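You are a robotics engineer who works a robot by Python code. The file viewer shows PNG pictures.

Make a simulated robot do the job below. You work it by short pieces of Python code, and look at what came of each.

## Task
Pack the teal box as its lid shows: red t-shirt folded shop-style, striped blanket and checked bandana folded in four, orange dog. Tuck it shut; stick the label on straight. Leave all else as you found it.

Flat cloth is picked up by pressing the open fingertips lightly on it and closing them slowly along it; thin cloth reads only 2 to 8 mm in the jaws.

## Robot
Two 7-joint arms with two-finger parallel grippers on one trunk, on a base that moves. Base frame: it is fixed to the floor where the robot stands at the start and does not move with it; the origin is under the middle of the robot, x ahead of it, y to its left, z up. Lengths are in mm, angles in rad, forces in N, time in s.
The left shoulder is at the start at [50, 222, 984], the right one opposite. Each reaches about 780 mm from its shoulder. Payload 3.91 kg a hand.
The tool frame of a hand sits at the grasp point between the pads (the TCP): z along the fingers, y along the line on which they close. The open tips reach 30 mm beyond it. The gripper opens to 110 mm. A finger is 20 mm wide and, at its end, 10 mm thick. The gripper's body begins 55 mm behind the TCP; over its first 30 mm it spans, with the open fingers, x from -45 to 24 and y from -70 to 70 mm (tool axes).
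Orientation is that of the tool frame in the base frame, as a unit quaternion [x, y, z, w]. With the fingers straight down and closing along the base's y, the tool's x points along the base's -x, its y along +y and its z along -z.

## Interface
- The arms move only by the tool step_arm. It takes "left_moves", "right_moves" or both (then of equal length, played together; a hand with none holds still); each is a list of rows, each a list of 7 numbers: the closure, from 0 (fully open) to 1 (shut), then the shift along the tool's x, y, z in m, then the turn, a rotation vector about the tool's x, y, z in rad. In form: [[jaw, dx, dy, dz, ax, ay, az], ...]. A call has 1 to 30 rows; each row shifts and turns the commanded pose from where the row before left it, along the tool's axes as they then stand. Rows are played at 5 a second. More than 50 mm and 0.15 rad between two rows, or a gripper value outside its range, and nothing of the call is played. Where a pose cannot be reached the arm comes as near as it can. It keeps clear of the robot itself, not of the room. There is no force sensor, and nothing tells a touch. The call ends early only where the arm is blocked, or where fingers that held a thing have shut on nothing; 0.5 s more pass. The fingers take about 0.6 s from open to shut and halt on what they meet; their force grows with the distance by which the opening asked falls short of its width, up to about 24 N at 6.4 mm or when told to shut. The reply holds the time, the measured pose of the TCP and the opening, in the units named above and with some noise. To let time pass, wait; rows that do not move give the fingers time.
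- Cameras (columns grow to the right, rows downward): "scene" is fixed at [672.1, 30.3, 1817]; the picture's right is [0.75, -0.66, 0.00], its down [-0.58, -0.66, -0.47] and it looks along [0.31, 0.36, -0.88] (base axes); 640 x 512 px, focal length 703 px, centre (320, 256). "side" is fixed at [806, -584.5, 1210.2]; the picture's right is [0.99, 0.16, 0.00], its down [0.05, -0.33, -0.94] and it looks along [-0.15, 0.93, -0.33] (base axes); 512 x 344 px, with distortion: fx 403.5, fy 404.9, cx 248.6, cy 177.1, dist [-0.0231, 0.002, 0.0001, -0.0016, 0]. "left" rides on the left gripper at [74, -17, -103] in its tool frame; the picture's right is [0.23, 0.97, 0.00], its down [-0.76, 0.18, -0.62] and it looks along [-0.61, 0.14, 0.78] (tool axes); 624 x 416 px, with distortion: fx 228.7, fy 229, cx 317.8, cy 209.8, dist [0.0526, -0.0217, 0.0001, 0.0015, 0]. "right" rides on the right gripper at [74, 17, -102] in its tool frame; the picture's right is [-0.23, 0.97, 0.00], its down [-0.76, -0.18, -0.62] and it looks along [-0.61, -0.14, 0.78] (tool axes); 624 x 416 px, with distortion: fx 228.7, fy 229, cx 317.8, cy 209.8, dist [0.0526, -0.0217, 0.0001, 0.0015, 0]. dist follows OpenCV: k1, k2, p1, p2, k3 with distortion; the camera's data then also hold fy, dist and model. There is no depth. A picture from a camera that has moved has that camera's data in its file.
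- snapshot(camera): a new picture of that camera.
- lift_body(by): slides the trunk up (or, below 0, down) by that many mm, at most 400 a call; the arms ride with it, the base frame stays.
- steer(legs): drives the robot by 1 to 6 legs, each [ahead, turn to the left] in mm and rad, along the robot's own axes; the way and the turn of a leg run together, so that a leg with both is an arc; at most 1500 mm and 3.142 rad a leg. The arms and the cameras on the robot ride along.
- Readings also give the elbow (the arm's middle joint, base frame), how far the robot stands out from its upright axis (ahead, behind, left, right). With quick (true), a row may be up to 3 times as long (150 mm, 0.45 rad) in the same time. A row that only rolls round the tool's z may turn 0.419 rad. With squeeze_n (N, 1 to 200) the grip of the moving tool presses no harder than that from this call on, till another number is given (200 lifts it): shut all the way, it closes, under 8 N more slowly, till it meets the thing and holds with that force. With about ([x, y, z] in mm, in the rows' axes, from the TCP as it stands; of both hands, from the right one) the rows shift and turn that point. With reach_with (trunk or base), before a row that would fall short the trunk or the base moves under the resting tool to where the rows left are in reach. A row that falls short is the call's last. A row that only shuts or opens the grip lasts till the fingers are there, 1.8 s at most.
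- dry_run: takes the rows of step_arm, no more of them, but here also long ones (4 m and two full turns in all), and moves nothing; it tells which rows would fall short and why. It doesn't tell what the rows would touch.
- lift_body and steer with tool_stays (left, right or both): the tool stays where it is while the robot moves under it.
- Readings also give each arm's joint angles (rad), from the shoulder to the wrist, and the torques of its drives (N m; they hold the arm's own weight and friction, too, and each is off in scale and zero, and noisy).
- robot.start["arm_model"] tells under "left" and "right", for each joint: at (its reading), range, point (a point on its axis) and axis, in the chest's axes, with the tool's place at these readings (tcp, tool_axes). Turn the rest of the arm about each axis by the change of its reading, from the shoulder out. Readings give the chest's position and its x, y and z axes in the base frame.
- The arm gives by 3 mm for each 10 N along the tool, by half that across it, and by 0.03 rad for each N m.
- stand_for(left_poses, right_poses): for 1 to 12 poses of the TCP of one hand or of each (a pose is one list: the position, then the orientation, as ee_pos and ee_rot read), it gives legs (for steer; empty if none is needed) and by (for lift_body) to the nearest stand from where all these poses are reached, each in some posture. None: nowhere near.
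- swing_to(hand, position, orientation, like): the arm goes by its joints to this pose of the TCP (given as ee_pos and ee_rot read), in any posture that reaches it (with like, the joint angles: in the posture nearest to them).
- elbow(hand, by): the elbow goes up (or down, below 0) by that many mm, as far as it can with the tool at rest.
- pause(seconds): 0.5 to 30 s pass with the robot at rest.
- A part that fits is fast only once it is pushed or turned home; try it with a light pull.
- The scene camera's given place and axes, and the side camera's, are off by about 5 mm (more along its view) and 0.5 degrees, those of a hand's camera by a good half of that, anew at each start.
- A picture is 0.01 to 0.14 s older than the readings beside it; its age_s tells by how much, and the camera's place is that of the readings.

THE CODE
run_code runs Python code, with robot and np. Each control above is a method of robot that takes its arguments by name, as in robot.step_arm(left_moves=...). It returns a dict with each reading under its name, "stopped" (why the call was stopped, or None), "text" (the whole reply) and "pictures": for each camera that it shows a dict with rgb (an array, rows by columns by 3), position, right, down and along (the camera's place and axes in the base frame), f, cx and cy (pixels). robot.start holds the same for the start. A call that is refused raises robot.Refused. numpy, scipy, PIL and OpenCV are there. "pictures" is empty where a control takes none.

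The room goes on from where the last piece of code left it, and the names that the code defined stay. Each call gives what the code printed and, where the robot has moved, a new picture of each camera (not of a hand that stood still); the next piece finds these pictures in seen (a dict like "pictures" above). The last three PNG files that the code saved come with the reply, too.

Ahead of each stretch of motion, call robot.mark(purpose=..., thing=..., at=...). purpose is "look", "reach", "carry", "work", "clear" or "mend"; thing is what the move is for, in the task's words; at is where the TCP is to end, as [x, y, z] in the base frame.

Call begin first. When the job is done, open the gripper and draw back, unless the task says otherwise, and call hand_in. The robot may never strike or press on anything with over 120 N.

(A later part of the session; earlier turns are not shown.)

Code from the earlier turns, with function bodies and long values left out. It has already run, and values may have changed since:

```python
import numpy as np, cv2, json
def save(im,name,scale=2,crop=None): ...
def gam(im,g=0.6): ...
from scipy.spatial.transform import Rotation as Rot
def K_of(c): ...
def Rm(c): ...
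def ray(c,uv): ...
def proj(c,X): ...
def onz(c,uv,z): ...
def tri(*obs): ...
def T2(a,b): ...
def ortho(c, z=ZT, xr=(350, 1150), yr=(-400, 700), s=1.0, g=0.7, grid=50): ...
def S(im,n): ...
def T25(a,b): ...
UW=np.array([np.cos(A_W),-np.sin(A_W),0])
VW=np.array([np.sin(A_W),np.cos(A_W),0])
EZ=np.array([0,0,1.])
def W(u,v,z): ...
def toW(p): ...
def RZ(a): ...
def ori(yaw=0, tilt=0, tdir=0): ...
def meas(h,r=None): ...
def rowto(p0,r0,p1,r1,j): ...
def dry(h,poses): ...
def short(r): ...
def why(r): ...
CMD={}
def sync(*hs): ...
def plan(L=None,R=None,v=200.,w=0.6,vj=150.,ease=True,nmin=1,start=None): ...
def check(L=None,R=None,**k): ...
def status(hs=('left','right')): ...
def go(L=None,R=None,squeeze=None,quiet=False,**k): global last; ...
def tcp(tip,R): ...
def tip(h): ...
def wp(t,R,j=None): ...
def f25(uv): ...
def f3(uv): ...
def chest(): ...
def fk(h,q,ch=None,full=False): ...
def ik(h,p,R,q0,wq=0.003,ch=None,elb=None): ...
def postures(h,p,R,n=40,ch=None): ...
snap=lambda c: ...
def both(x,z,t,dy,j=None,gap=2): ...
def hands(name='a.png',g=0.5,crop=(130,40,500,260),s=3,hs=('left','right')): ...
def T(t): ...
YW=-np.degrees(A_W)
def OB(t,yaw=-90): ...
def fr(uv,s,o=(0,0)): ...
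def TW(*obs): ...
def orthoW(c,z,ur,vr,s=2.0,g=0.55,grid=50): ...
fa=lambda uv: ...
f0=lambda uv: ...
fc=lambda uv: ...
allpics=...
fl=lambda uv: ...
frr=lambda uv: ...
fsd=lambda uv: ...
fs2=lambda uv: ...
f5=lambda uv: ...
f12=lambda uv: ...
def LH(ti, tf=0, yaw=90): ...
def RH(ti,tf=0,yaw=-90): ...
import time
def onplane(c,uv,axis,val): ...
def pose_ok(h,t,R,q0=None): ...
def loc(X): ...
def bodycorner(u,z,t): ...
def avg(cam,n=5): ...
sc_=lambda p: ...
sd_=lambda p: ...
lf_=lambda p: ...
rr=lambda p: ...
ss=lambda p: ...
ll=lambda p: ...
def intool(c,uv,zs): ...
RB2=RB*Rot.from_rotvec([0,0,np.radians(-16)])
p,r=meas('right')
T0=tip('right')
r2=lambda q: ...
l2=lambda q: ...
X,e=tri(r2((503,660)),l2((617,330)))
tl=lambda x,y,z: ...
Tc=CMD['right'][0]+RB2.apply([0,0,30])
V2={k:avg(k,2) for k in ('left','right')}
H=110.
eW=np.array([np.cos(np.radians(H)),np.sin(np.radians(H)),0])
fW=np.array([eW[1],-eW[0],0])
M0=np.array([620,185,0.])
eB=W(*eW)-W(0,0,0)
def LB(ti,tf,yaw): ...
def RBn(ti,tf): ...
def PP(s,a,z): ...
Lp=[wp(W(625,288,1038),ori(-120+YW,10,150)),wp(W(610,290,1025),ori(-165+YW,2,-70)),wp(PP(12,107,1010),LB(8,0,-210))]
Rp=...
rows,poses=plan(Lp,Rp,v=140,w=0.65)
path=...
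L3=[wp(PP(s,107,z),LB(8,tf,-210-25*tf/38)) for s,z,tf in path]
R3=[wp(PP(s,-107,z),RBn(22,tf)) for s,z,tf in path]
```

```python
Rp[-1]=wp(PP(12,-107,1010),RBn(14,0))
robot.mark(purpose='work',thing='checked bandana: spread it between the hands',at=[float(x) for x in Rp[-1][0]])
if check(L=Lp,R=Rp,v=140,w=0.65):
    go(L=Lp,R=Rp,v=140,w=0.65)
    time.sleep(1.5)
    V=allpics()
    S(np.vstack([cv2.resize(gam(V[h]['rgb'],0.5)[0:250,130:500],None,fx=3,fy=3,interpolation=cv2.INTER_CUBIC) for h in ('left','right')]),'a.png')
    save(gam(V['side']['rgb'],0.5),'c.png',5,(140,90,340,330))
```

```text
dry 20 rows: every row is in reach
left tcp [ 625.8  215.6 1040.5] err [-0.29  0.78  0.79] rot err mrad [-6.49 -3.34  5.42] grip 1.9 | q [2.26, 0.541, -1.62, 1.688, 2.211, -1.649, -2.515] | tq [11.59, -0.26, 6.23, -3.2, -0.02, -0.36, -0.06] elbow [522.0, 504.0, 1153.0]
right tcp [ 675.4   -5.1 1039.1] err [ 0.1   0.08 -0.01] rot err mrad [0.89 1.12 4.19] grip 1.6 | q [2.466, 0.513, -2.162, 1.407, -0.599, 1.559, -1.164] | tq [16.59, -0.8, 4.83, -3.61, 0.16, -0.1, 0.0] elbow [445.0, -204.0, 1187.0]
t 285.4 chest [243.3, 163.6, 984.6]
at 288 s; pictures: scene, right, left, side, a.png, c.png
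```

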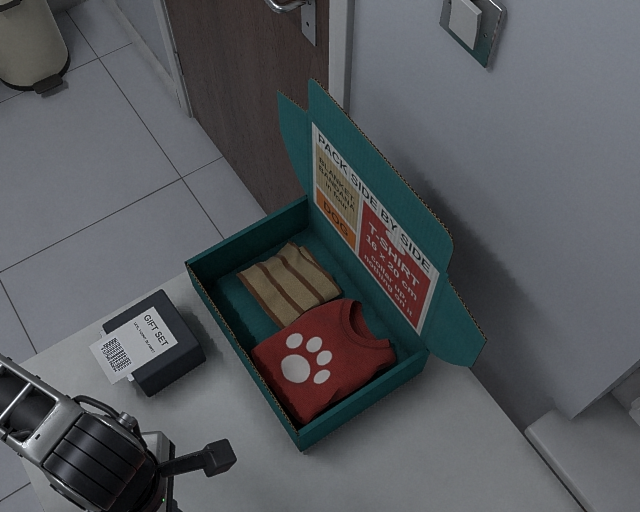

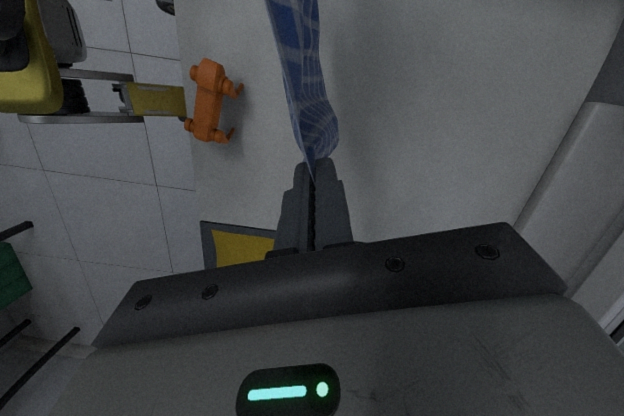

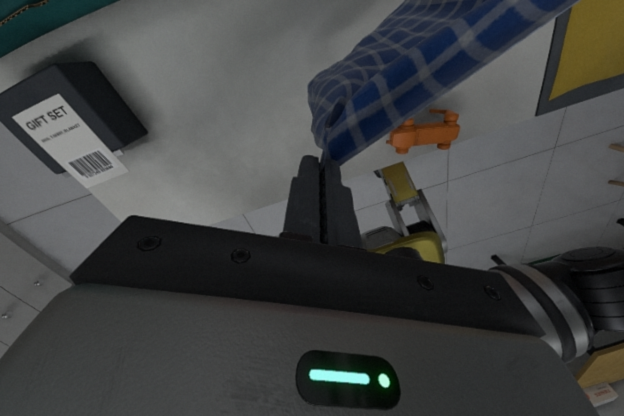

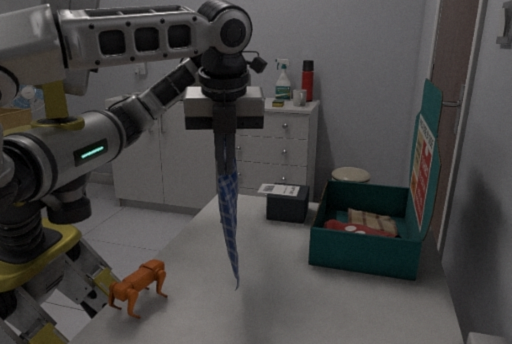

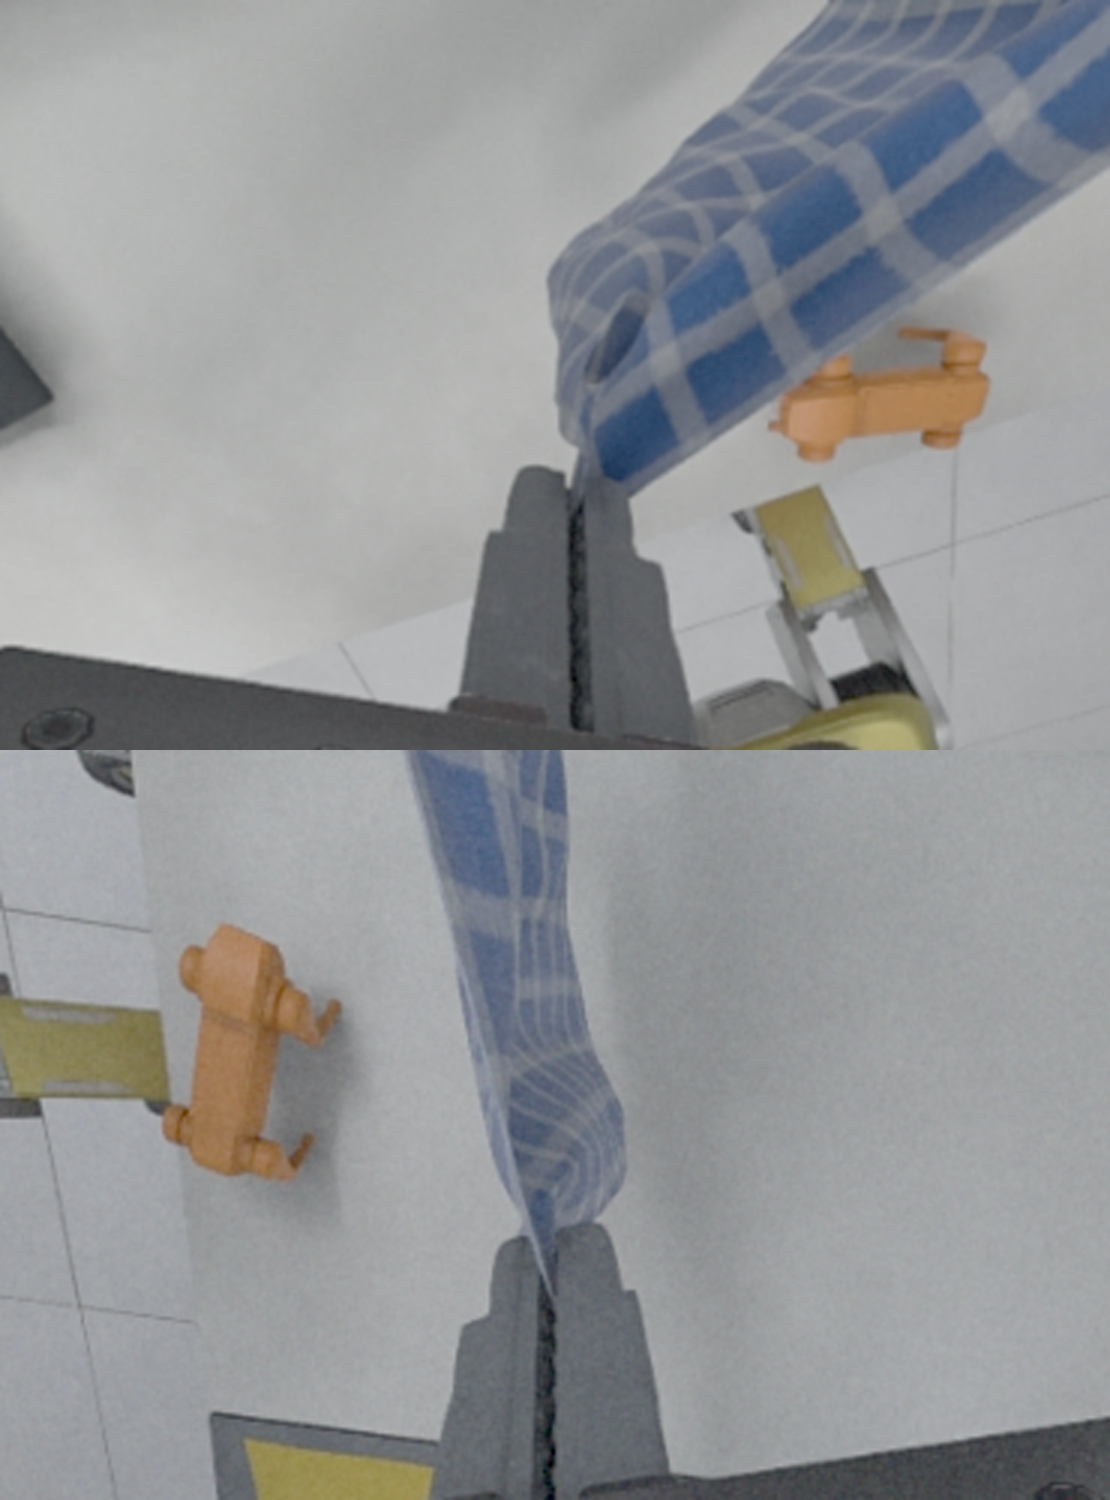

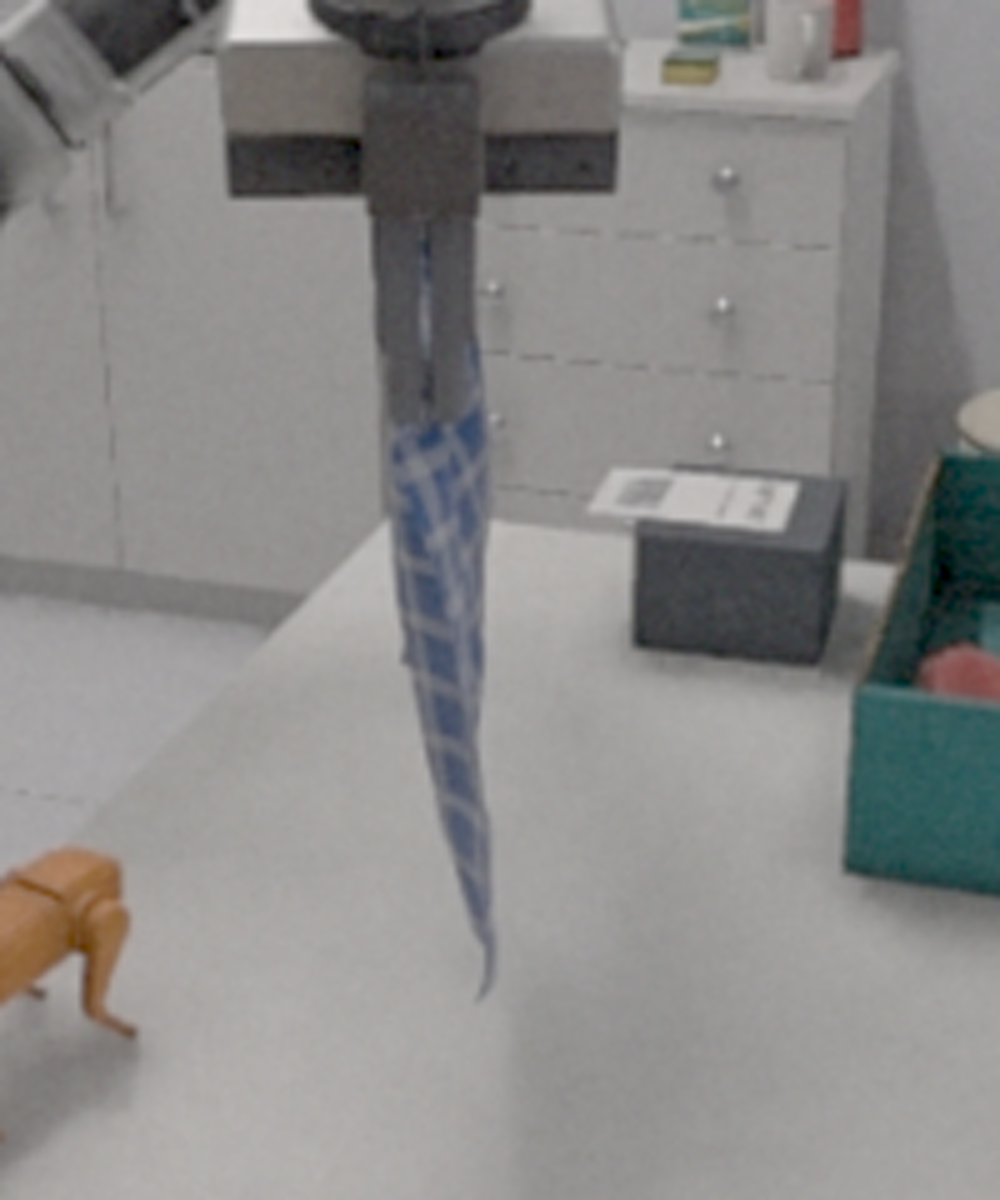

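```python
c=avg('left',14)
def enh(im,s,k=1.0,g=0.7):
    im=cv2.resize(im.astype(float),None,fx=s,fy=s,interpolation=cv2.INTER_CUBIC)
    bl=cv2.GaussianBlur(im,(0,0),1.2*s); im=im+k*(im-bl)
    lo,hi=np.percentile(im,[0.5,99.5]); return (np.clip((im-lo)/(hi-lo),0,1)**g*255).astype(np.uint8)
S(enh(c['rgb'][65:185,295:415],10),'a.png')
save(gam(c['rgb'],0.5),'b.png',4,(290,0,600,190))
Vc=c
```

```text
at 288 s; pictures: a.png, b.png
```

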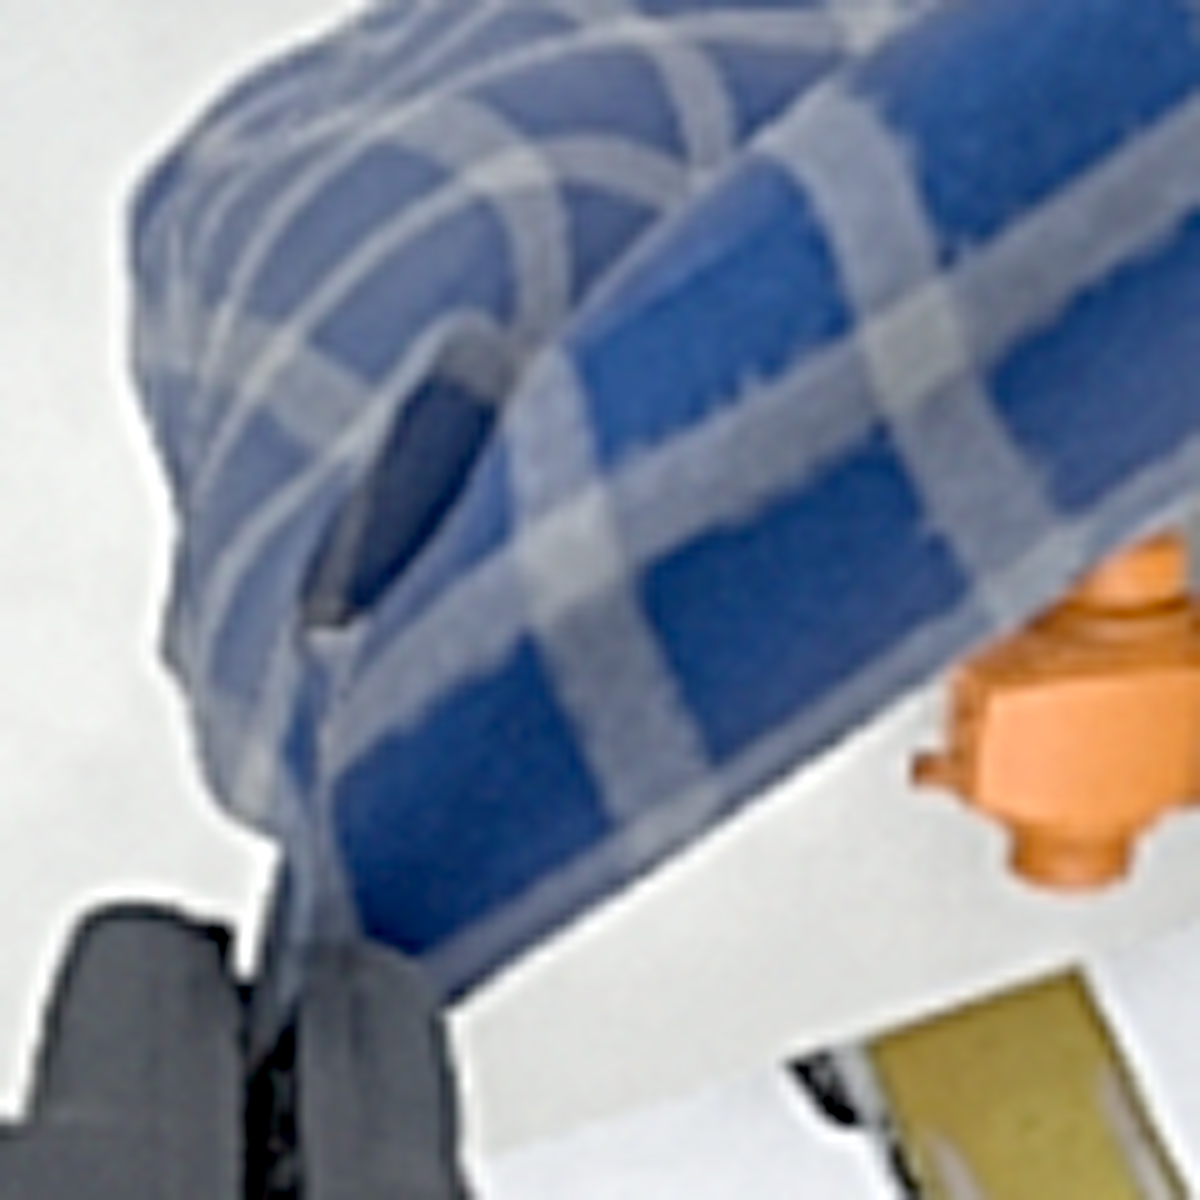

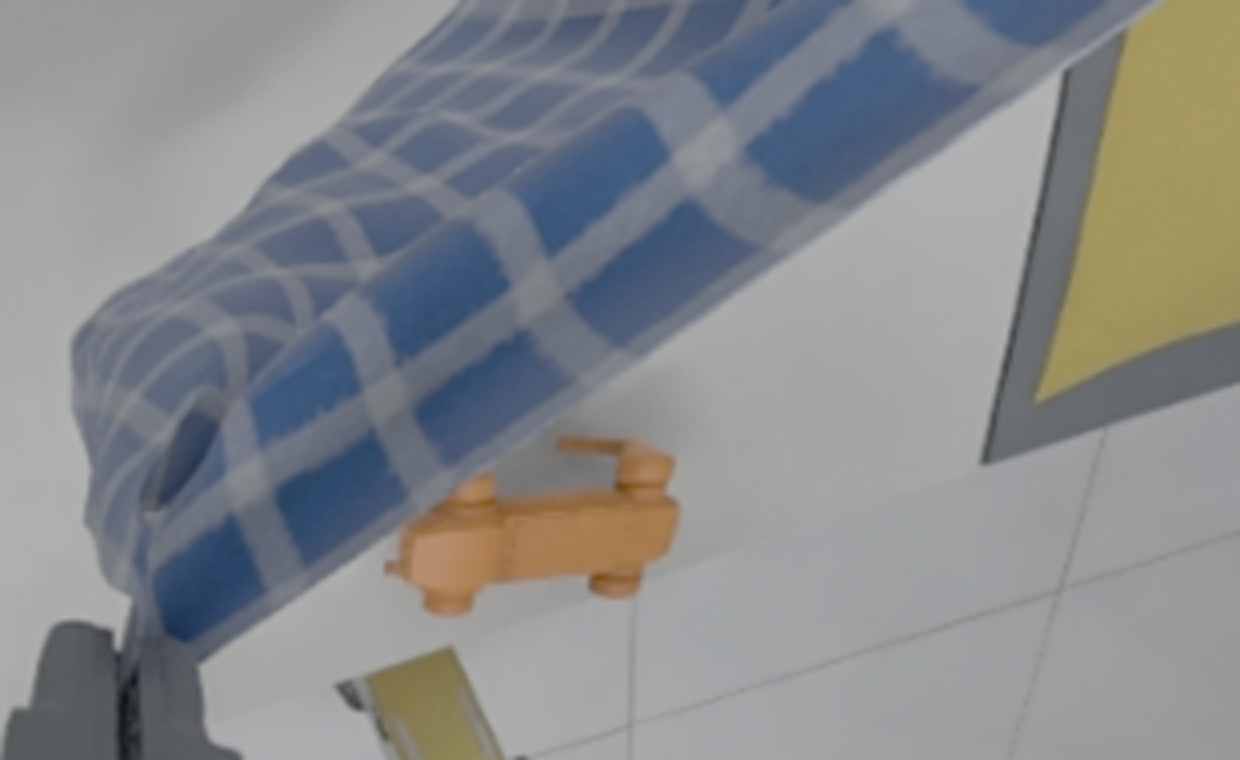

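```python
Lp=[wp(PP(12,107,1000),LB(16,0,-165)),wp(PP(12,108,990),LB(27,0,-120)),wp(PP(12,110,980),LB(38,0,-72))]
Rp=[wp(PP(12,-107,997),RBn(14,0)),wp(PP(12,-108,985),RBn(14,0)),wp(PP(12,-109,972),RBn(14,0))]
robot.mark(purpose='mend',thing='checked bandana: undo the twist at the left corner',at=[float(x) for x in Lp[-1][0]])
if check(L=Lp,R=Rp,v=140,w=0.72):
    go(L=Lp,R=Rp,v=140,w=0.72)
    time.sleep(1.0)
    V=allpics()
    S(np.vstack([cv2.resize(gam(V[h]['rgb'],0.5)[0:250,130:500],None,fx=3,fy=3,interpolation=cv2.INTER_CUBIC) for h in ('left','right')]),'a.png')
    save(gam(V['side']['rgb'],0.5),'c.png',5,(140,104,340,344))
```

```text
dry 19 rows: every row is in reach
left tcp [ 622.2  231.2 1004.5] err [-0.11 -0.5   0.86] rot err mrad [-9.91  2.67  3.73] grip 1.6 | q [2.461, 0.909, -2.004, 2.058, 2.349, -0.956, -0.33] | tq [9.31, -1.66, 6.08, -3.36, 0.06, -0.32, -0.03] elbow [453.0, 597.0, 1132.0]
right tcp [ 675.7   -5.6 1001.4] err [-0.04  1.53  0.29] rot err mrad [2.13 2.67 4.34] grip 1.6 | q [2.424, 0.55, -2.176, 1.501, -0.644, 1.464, -1.15] | tq [17.35, 0.06, 4.32, -3.56, -0.34, -0.02, -0.07] elbow [449.0, -215.0, 1174.0]
t 291.9 chest [243.3, 163.7, 984.0]
at 292 s; pictures: scene, right, left, side, a.png, c.png
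```

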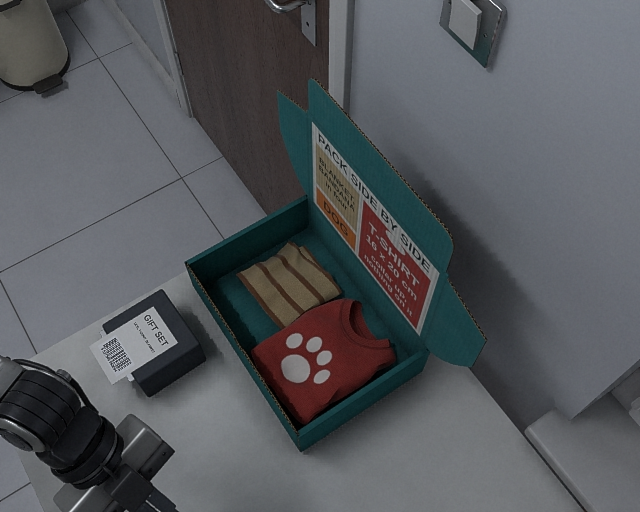

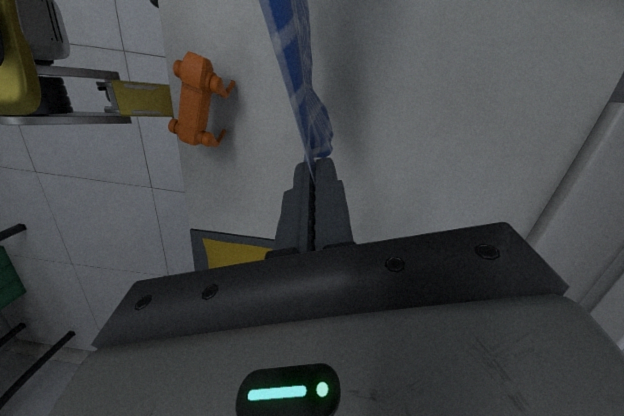

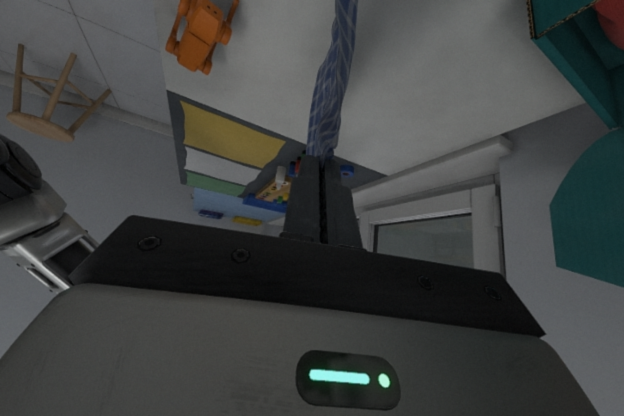

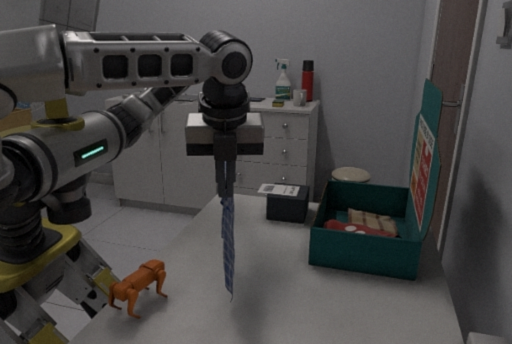

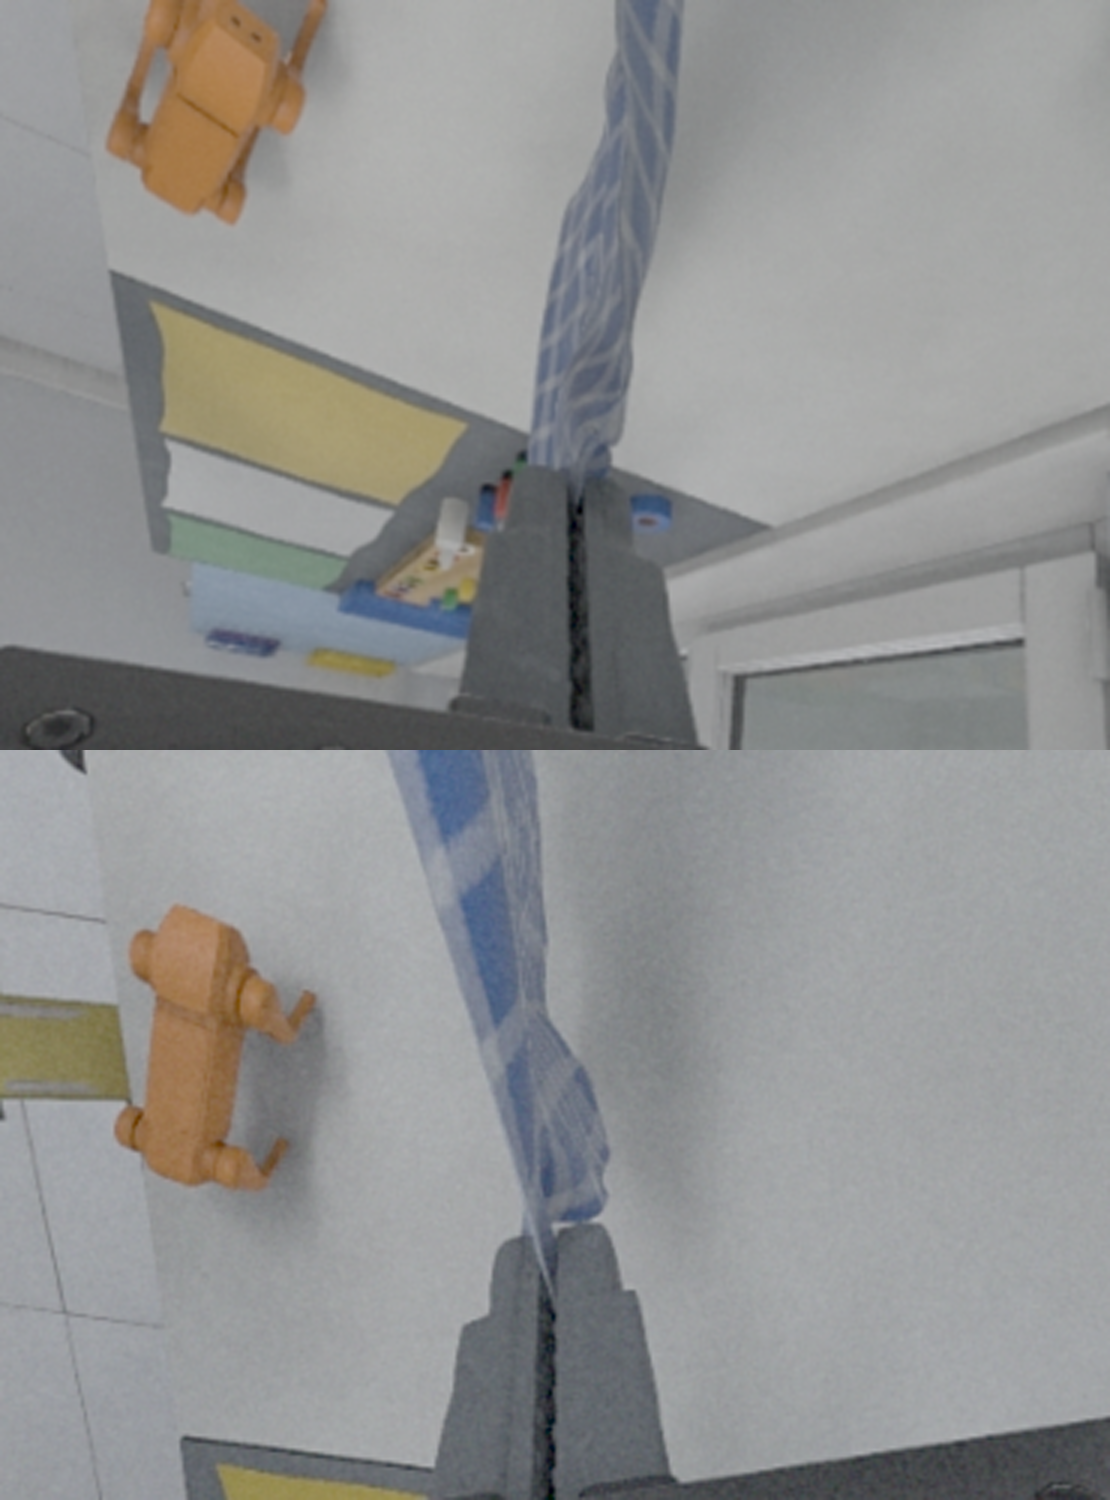

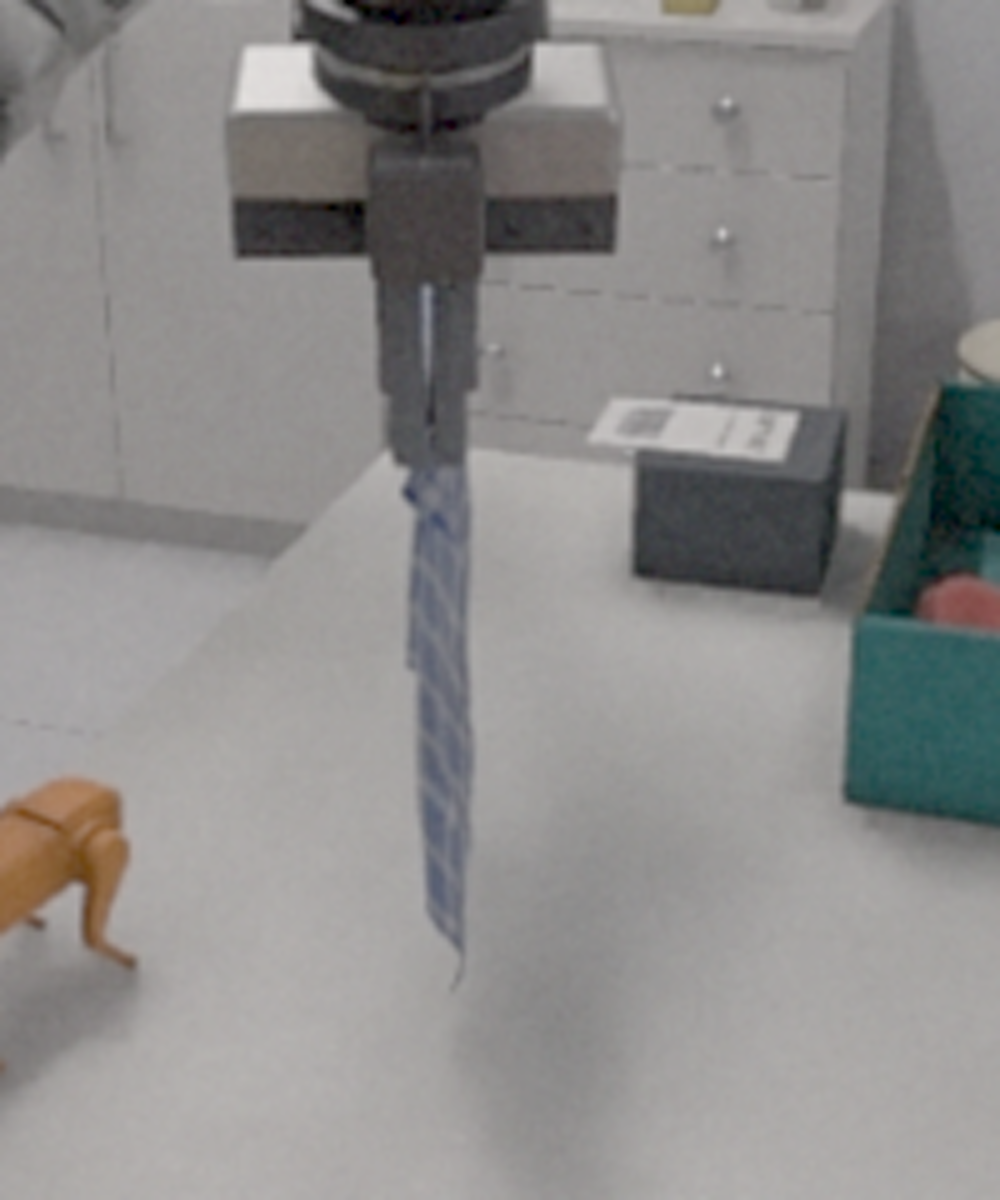

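```python
def toS(X): x=toW(X)-M0; return np.round([x@fW,x@eW,toW(X)[2]],1)
def on_a(c,uv,a):
    o,v=ray(c,uv); s0=toS(o); s1=toS(o+1000*v); t=(a-s0[1])/(s1[1]-s0[1]); return np.round(s0+t*(s1-s0),1)
print([on_a(V['side'],fr((452,990),5,(140,104)),a) for a in (-125,-115,-105)])
print([on_a(V['side'],fr((412,668),5,(140,104)),a) for a in (135,125,115)])
X,e=tri((V['side'],fr((452,990),5,(140,104))),(V['right'],fr((603,1213-750),3,(130,0)))); print(toS(X),e)
```

```text
[array([  13.9, -125. ,  778.8]), array([  13.9, -115. ,  771.4]), array([  13.9, -105. ,  764. ])]
[array([ -1.7, 135. , 765.8]), array([ -1.5, 125. , 771.1]), array([ -1.3, 115. , 776.4])]
[  14.1 -133.3  785. ] [0.2, 0.2]
at 292 s; pictures: none, as the robot has not moved
```

```python
path=[(10,925),(22,904),(60,874),(105,832),(146,788)]
Lp=[wp(PP(s,110,z+10),LB(38-2*i,0,-72)) for i,(s,z) in enumerate(path)]; Rp=[wp(PP(s,-109,z),RBn(14,0)) for s,z in path]
if check(L=Lp,R=Rp,v=100):
    robot.mark(purpose='work',thing='checked bandana: lay its lower half on the table',at=[float(x) for x in Lp[-1][0]])
    go(L=Lp,R=Rp,v=100)
    V=allpics()
    def orthoS(c,z,sr,ar,s=2.5,g=0.55,grid=50):
        c2=dict(c); Rw_=np.array([UW,VW,EZ]); Rs=np.array([fW,eW,[0,0,1]])
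        c2['position']=Rs@(Rw_@np.array(c['position'],float)-M0)
        for k in ('right','down','along'): c2[k]=Rs@Rw_@np.array(c[k],float)
        return ortho(c2,z=z,xr=sr,yr=ar,s=s,g=g,grid=grid)
    S(np.hstack([orthoS(V[h],712,(-50,200),(-160,160),s=2.5) for h in ('left','right')]),'a.png')
    save(gam(V['side']['rgb'],0.5),'c.png',5,(150,180,380,344))
```

```text
dry 14 rows: every row is in reach
left tcp [753.3 256.7 824.2] err [-0.54 -0.86  0.22] rot err mrad [-13.36  -1.56   6.93] grip 1.6 | q [1.991, 0.717, -2.157, 1.66, 2.206, -0.799, -0.688] | tq [14.74, 0.04, 5.79, -1.79, -0.22, -0.32, 0.02] elbow [539.0, 550.0, 1070.0]
right tcp [806.6  23.8 817. ] err [ 0.1   1.68 -0.11] rot err mrad [3.37 4.22 4.49] grip 1.6 | q [1.85, 0.246, -2.15, 0.932, -0.789, 1.299, -1.377] | tq [24.45, 1.8, 3.52, -3.16, -0.4, -0.08, -0.02] elbow [558.0, -137.0, 1054.0]
t 295.3 chest [243.2, 163.7, 984.2]
at 295 s; pictures: scene, right, left, side, a.png, c.png
```

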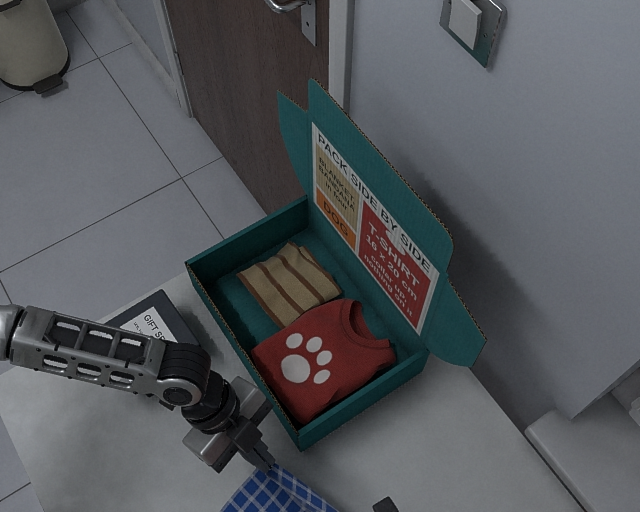

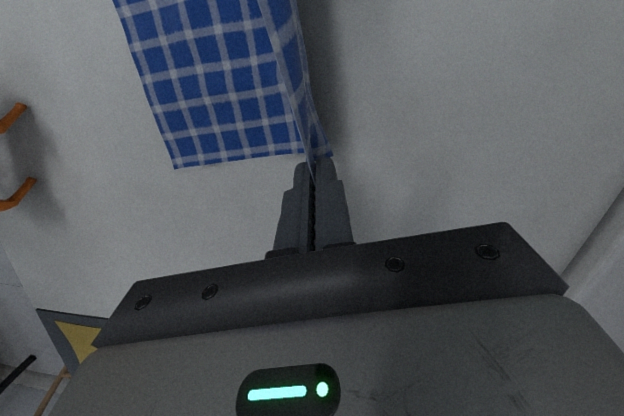

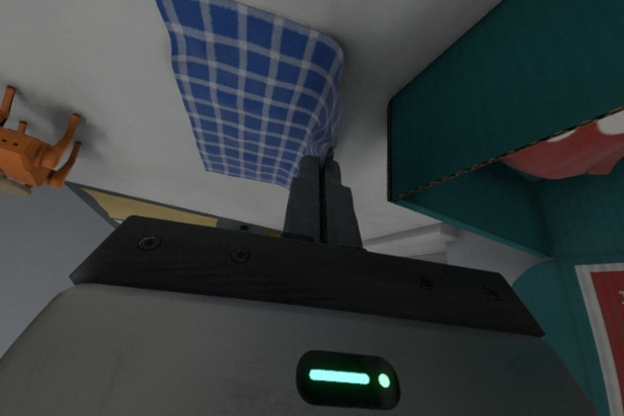

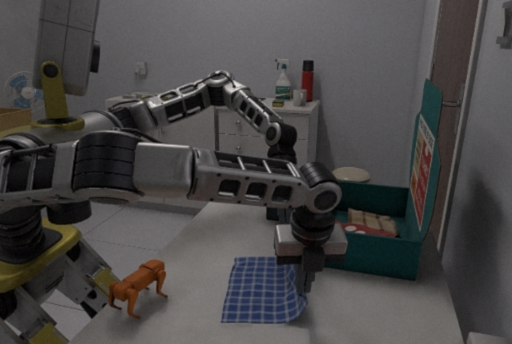

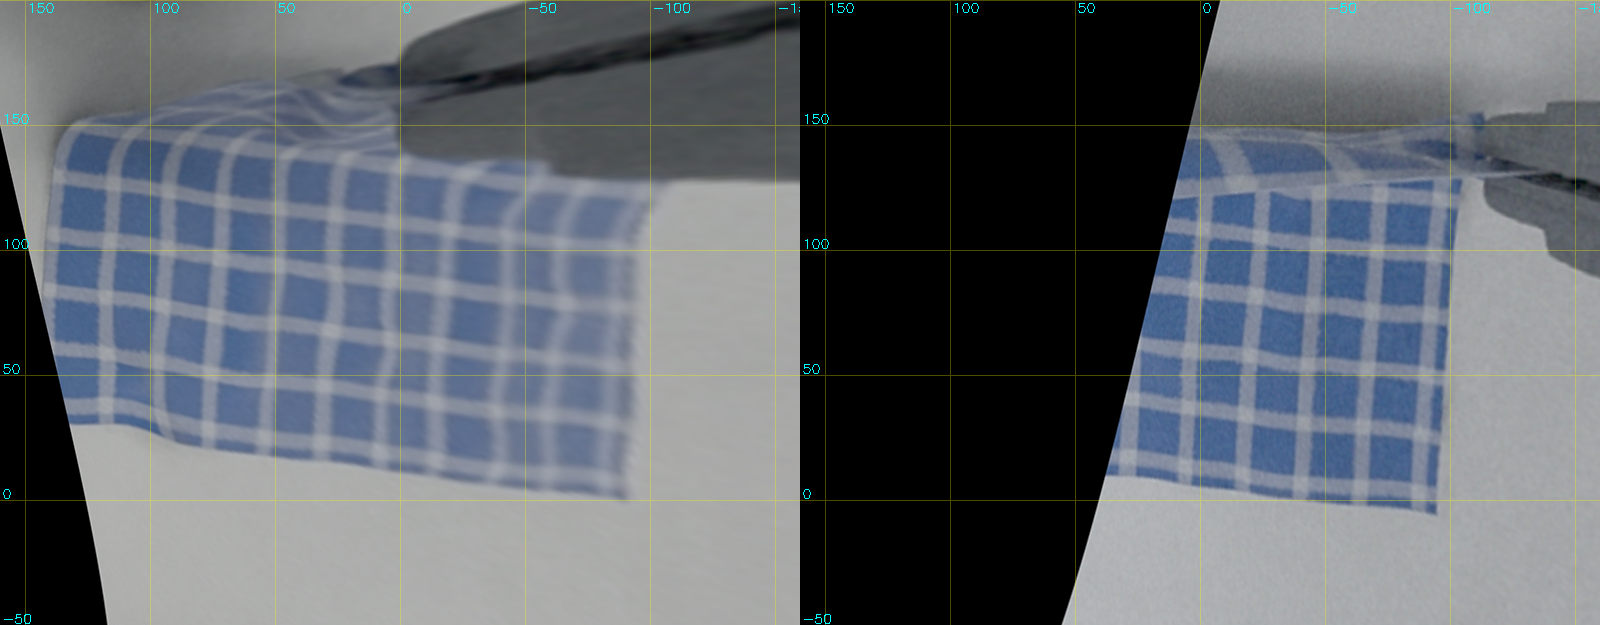

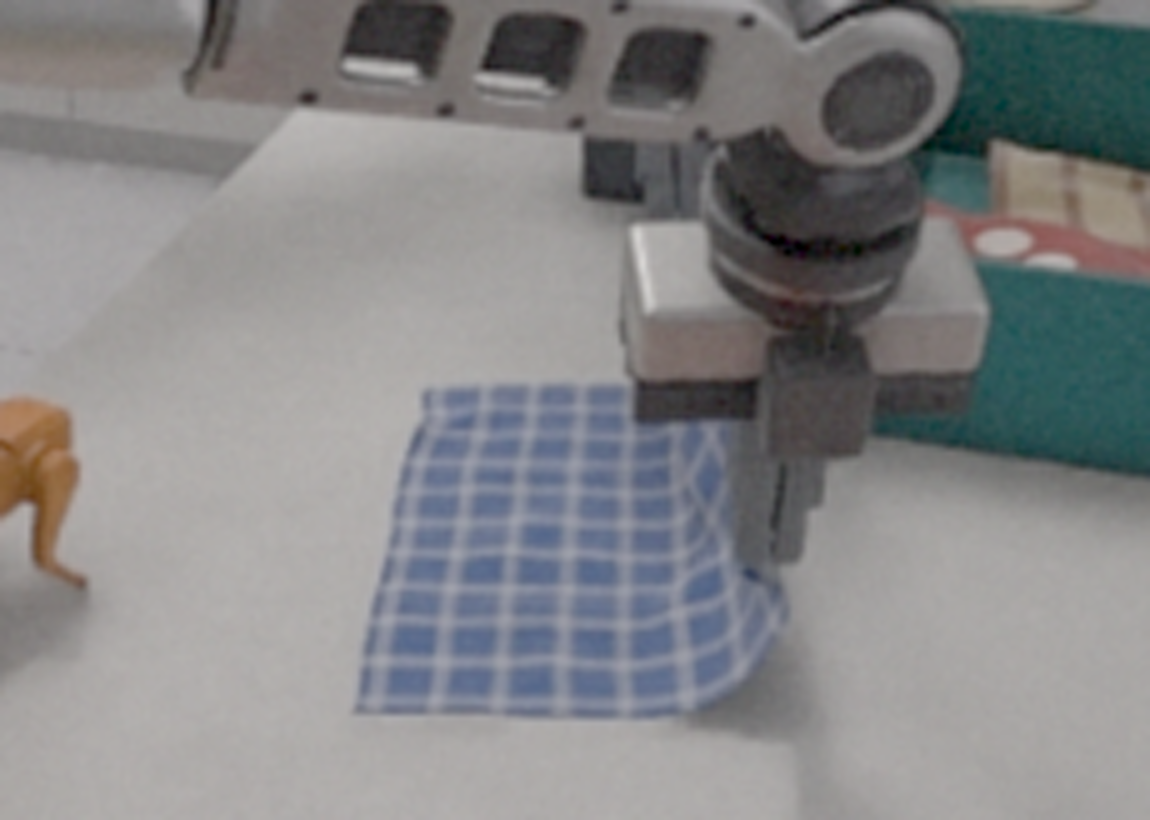

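```python
print(toS(onz(V['side'],fr((423,390),5,(150,180)),712)),toS(onz(V['side'],fr((355,713),5,(150,180)),712)))
Z6=lambda f: RZ(np.radians(-6*f))
lp=[(138,121,802,8,.4),(110,130,791,20,.8),(80,134,761,31,1),(57,135,725,38,1)]
rp=[(112,-97,800,8,.4),(80,-87,790,20,.8),(50,-83,760,31,1),(27,-82,725,38,1)]
Lp=[wp(PP(s,a,z),Z6(f)*LB(30-6*tf/38,tf,-72)) for s,a,z,tf,f in lp]; Rp=[wp(PP(s,a,z),Z6(f)*RBn(14,tf)) for s,a,z,tf,f in rp]
def lowest(w):
    p,R=w[0],w[1]; pts=[[x,y,-55] for x in (-45,24) for y in (-70,70)]+[[x,y,z] for x in (58,92) for y in (-35,35) for z in (-85,-120)]
    P_=np.array([toW(p+R.apply(q)) for q in pts]); return np.round(P_[np.argmin(P_[:,2])]),np.round(P_[np.argmin(P_[:,0])])
print(lowest(Lp[-1]),lowest(Rp[-1]))
if check(L=Lp,R=Rp,v=100):
    robot.mark(purpose='work',thing='checked bandana: fold in half',at=[float(x) for x in Lp[-1][0]])
    go(L=Lp,R=Rp,v=100)
    V=allpics()
    S(np.hstack([orthoS(V[h],713,(-50,200),(-160,160),s=2.5) for h in ('left','right')]),'a.png')
    save(gam(V['side']['rgb'],0.5),'c.png',6,(150,210,340,344))
```

```text
[ 26.1 132.8 712. ] [ -4.  -94.8 712. ]
(array([520., 365., 735.]), array([507., 420., 794.])) (array([593.,  31., 738.]), array([534., 137., 836.]))
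dry 11 rows: every row is in reach
left tcp [645.8 256.7 747.2] err [-0.84 -1.37  0.6 ] rot err mrad [-15.31   6.04  -1.96] grip 1.6 | q [1.698, 0.887, -2.161, 2.391, 0.403, -0.96, 0.408] | tq [10.03, 0.24, 5.23, -0.13, -0.31, -0.78, -0.03] elbow [523.0, 588.0, 998.0]
right tcp [666.3  22.1 749. ] err [0.37 1.8  1.06] rot err mrad [ 2.82 -3.03  1.21] grip 1.6 | q [1.765, 0.84, -2.145, 2.224, -2.471, 0.771, -0.017] | tq [15.63, 0.97, 5.1, -0.62, -0.28, 0.3, -0.13] elbow [473.0, -285.0, 1014.0]
t 298.0 chest [243.2, 163.7, 983.9]
at 298 s; pictures: scene, right, left, side, a.png, c.png
```

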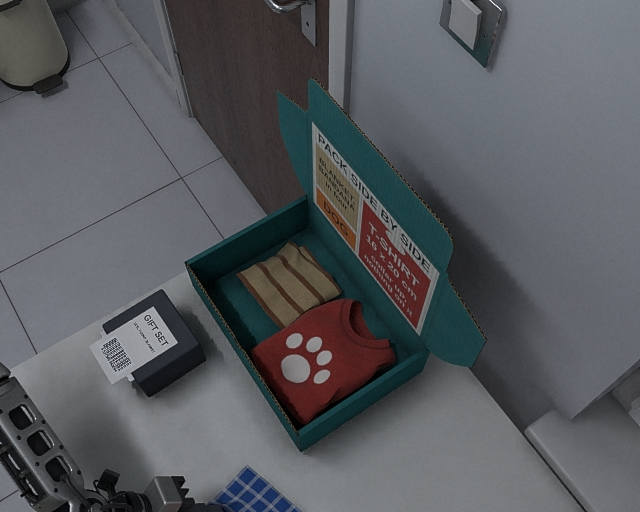

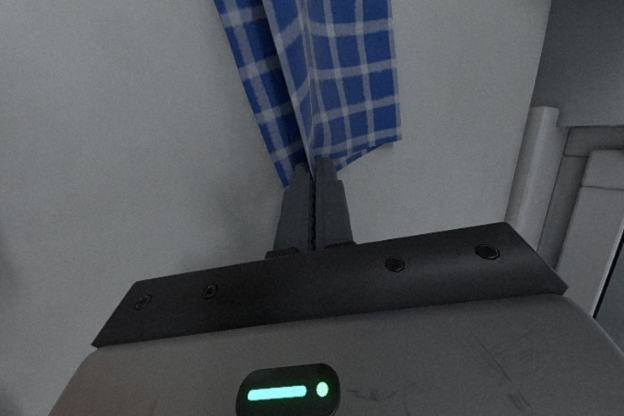

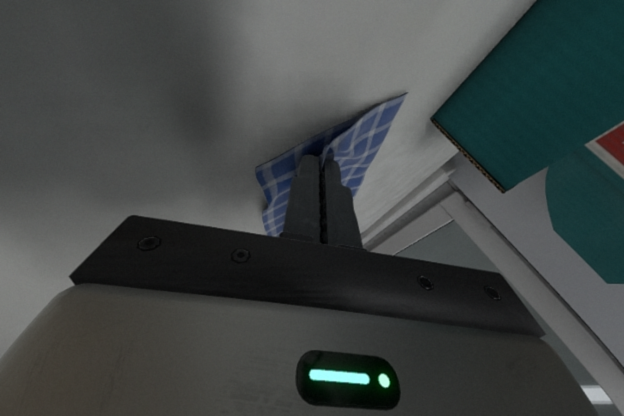

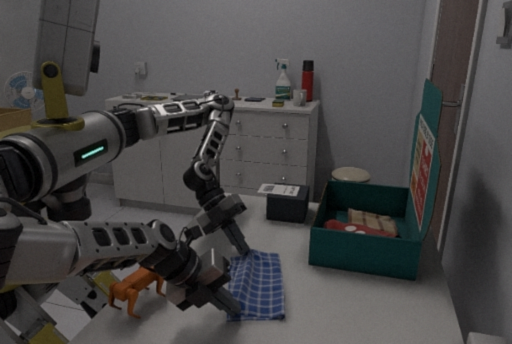

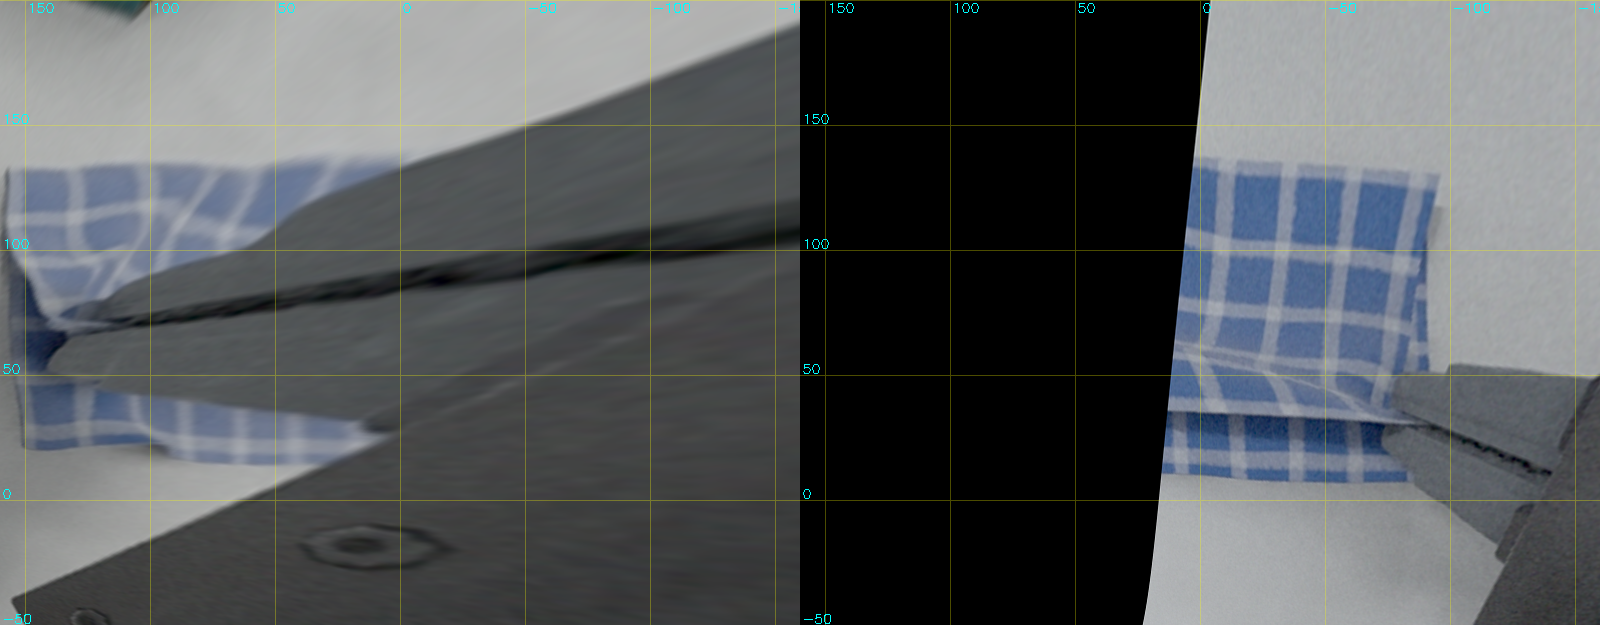

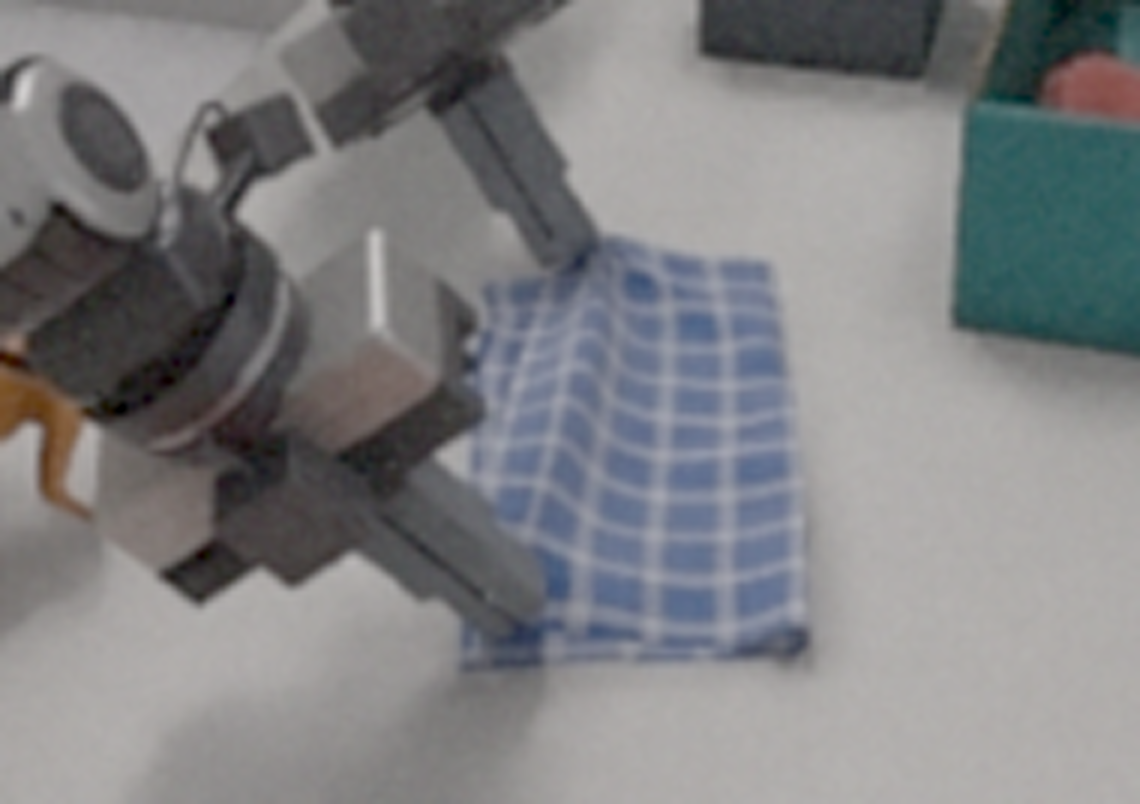

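```python
Z=Z6(1)
Lp=[wp(PP(55,135,727),Z*LB(24,38,-72),14),wp(PP(30,137,729),Z*LB(24,34,-72),17),wp(PP(18,135,765),Z*LB(18,20,-62),26)]
Rp=[wp(PP(25,-82,727),Z*RBn(14,38),14),wp(PP(6,-82,729),Z*RBn(14,34),17),wp(PP(0,-86,765),Z*RBn(20,20),26)]
Rq=ori(YW+17)
L2=[wp(PP(40,95,800),LB(8,6,-25),45),wp(PP(70,32,785),Rq,56)]
R2=[wp(W(665,35,825),RH(36,6,-82),32),wp(W(680,-15,865),RH(50,0),36)]
if check(L=Lp+L2,R=Rp+R2,v=[60,60,120,160,160],w=0.7,vj=50):
    robot.mark(purpose='clear',thing='checked bandana',at=[float(x) for x in Lp[-1][0]])
    go(L=Lp,R=Rp,v=[60,60,120],w=0.7,vj=50,quiet=True)
    robot.mark(purpose='reach',thing='checked bandana, middle of the half-folded strip',at=[float(x) for x in tcp(PP(70,29,710),Rq)])
    go(L=L2,R=R2,v=160,w=0.72)
    V=allpics()
    S(np.hstack([orthoS(V[h],714,(-30,170),(-130,190),s=2.5) for h in ('left','right')]),'a.png')
    save(gam(V['side']['rgb'],0.5),'c.png',7,(180,220,330,344))
    save(gam(V['left']['rgb'],0.5),'b.png',2.6,(100,0,560,240))
```

```text
dry 19 rows: every row is in reach
left tcp [699.3 150.7 815.4] err [-0.67  0.49  0.4 ] rot err mrad [-2.16  1.83  2.56] grip 56.4 | q [1.871, 0.232, -1.901, 1.503, 1.89, -1.342, 1.421] | tq [16.8, 0.75, 7.43, -1.45, -0.1, -0.08, -0.08] elbow [594.0, 413.0, 1064.0]
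right tcp [ 669.9 -125.3  885.2] err [ 0.44 -0.16  0.92] rot err mrad [ 3.53 -6.17  4.44] grip 36.7 | q [1.883, 1.234, -1.888, 1.644, -0.641, 1.208, -1.297] | tq [14.97, -1.86, 7.26, -0.12, 0.69, -0.21, -0.04] elbow [372.0, -343.0, 1013.0]
t 303.2 chest [243.2, 163.7, 983.4]
at 303 s; pictures: scene, right, left, side, a.png, c.png, b.png
```

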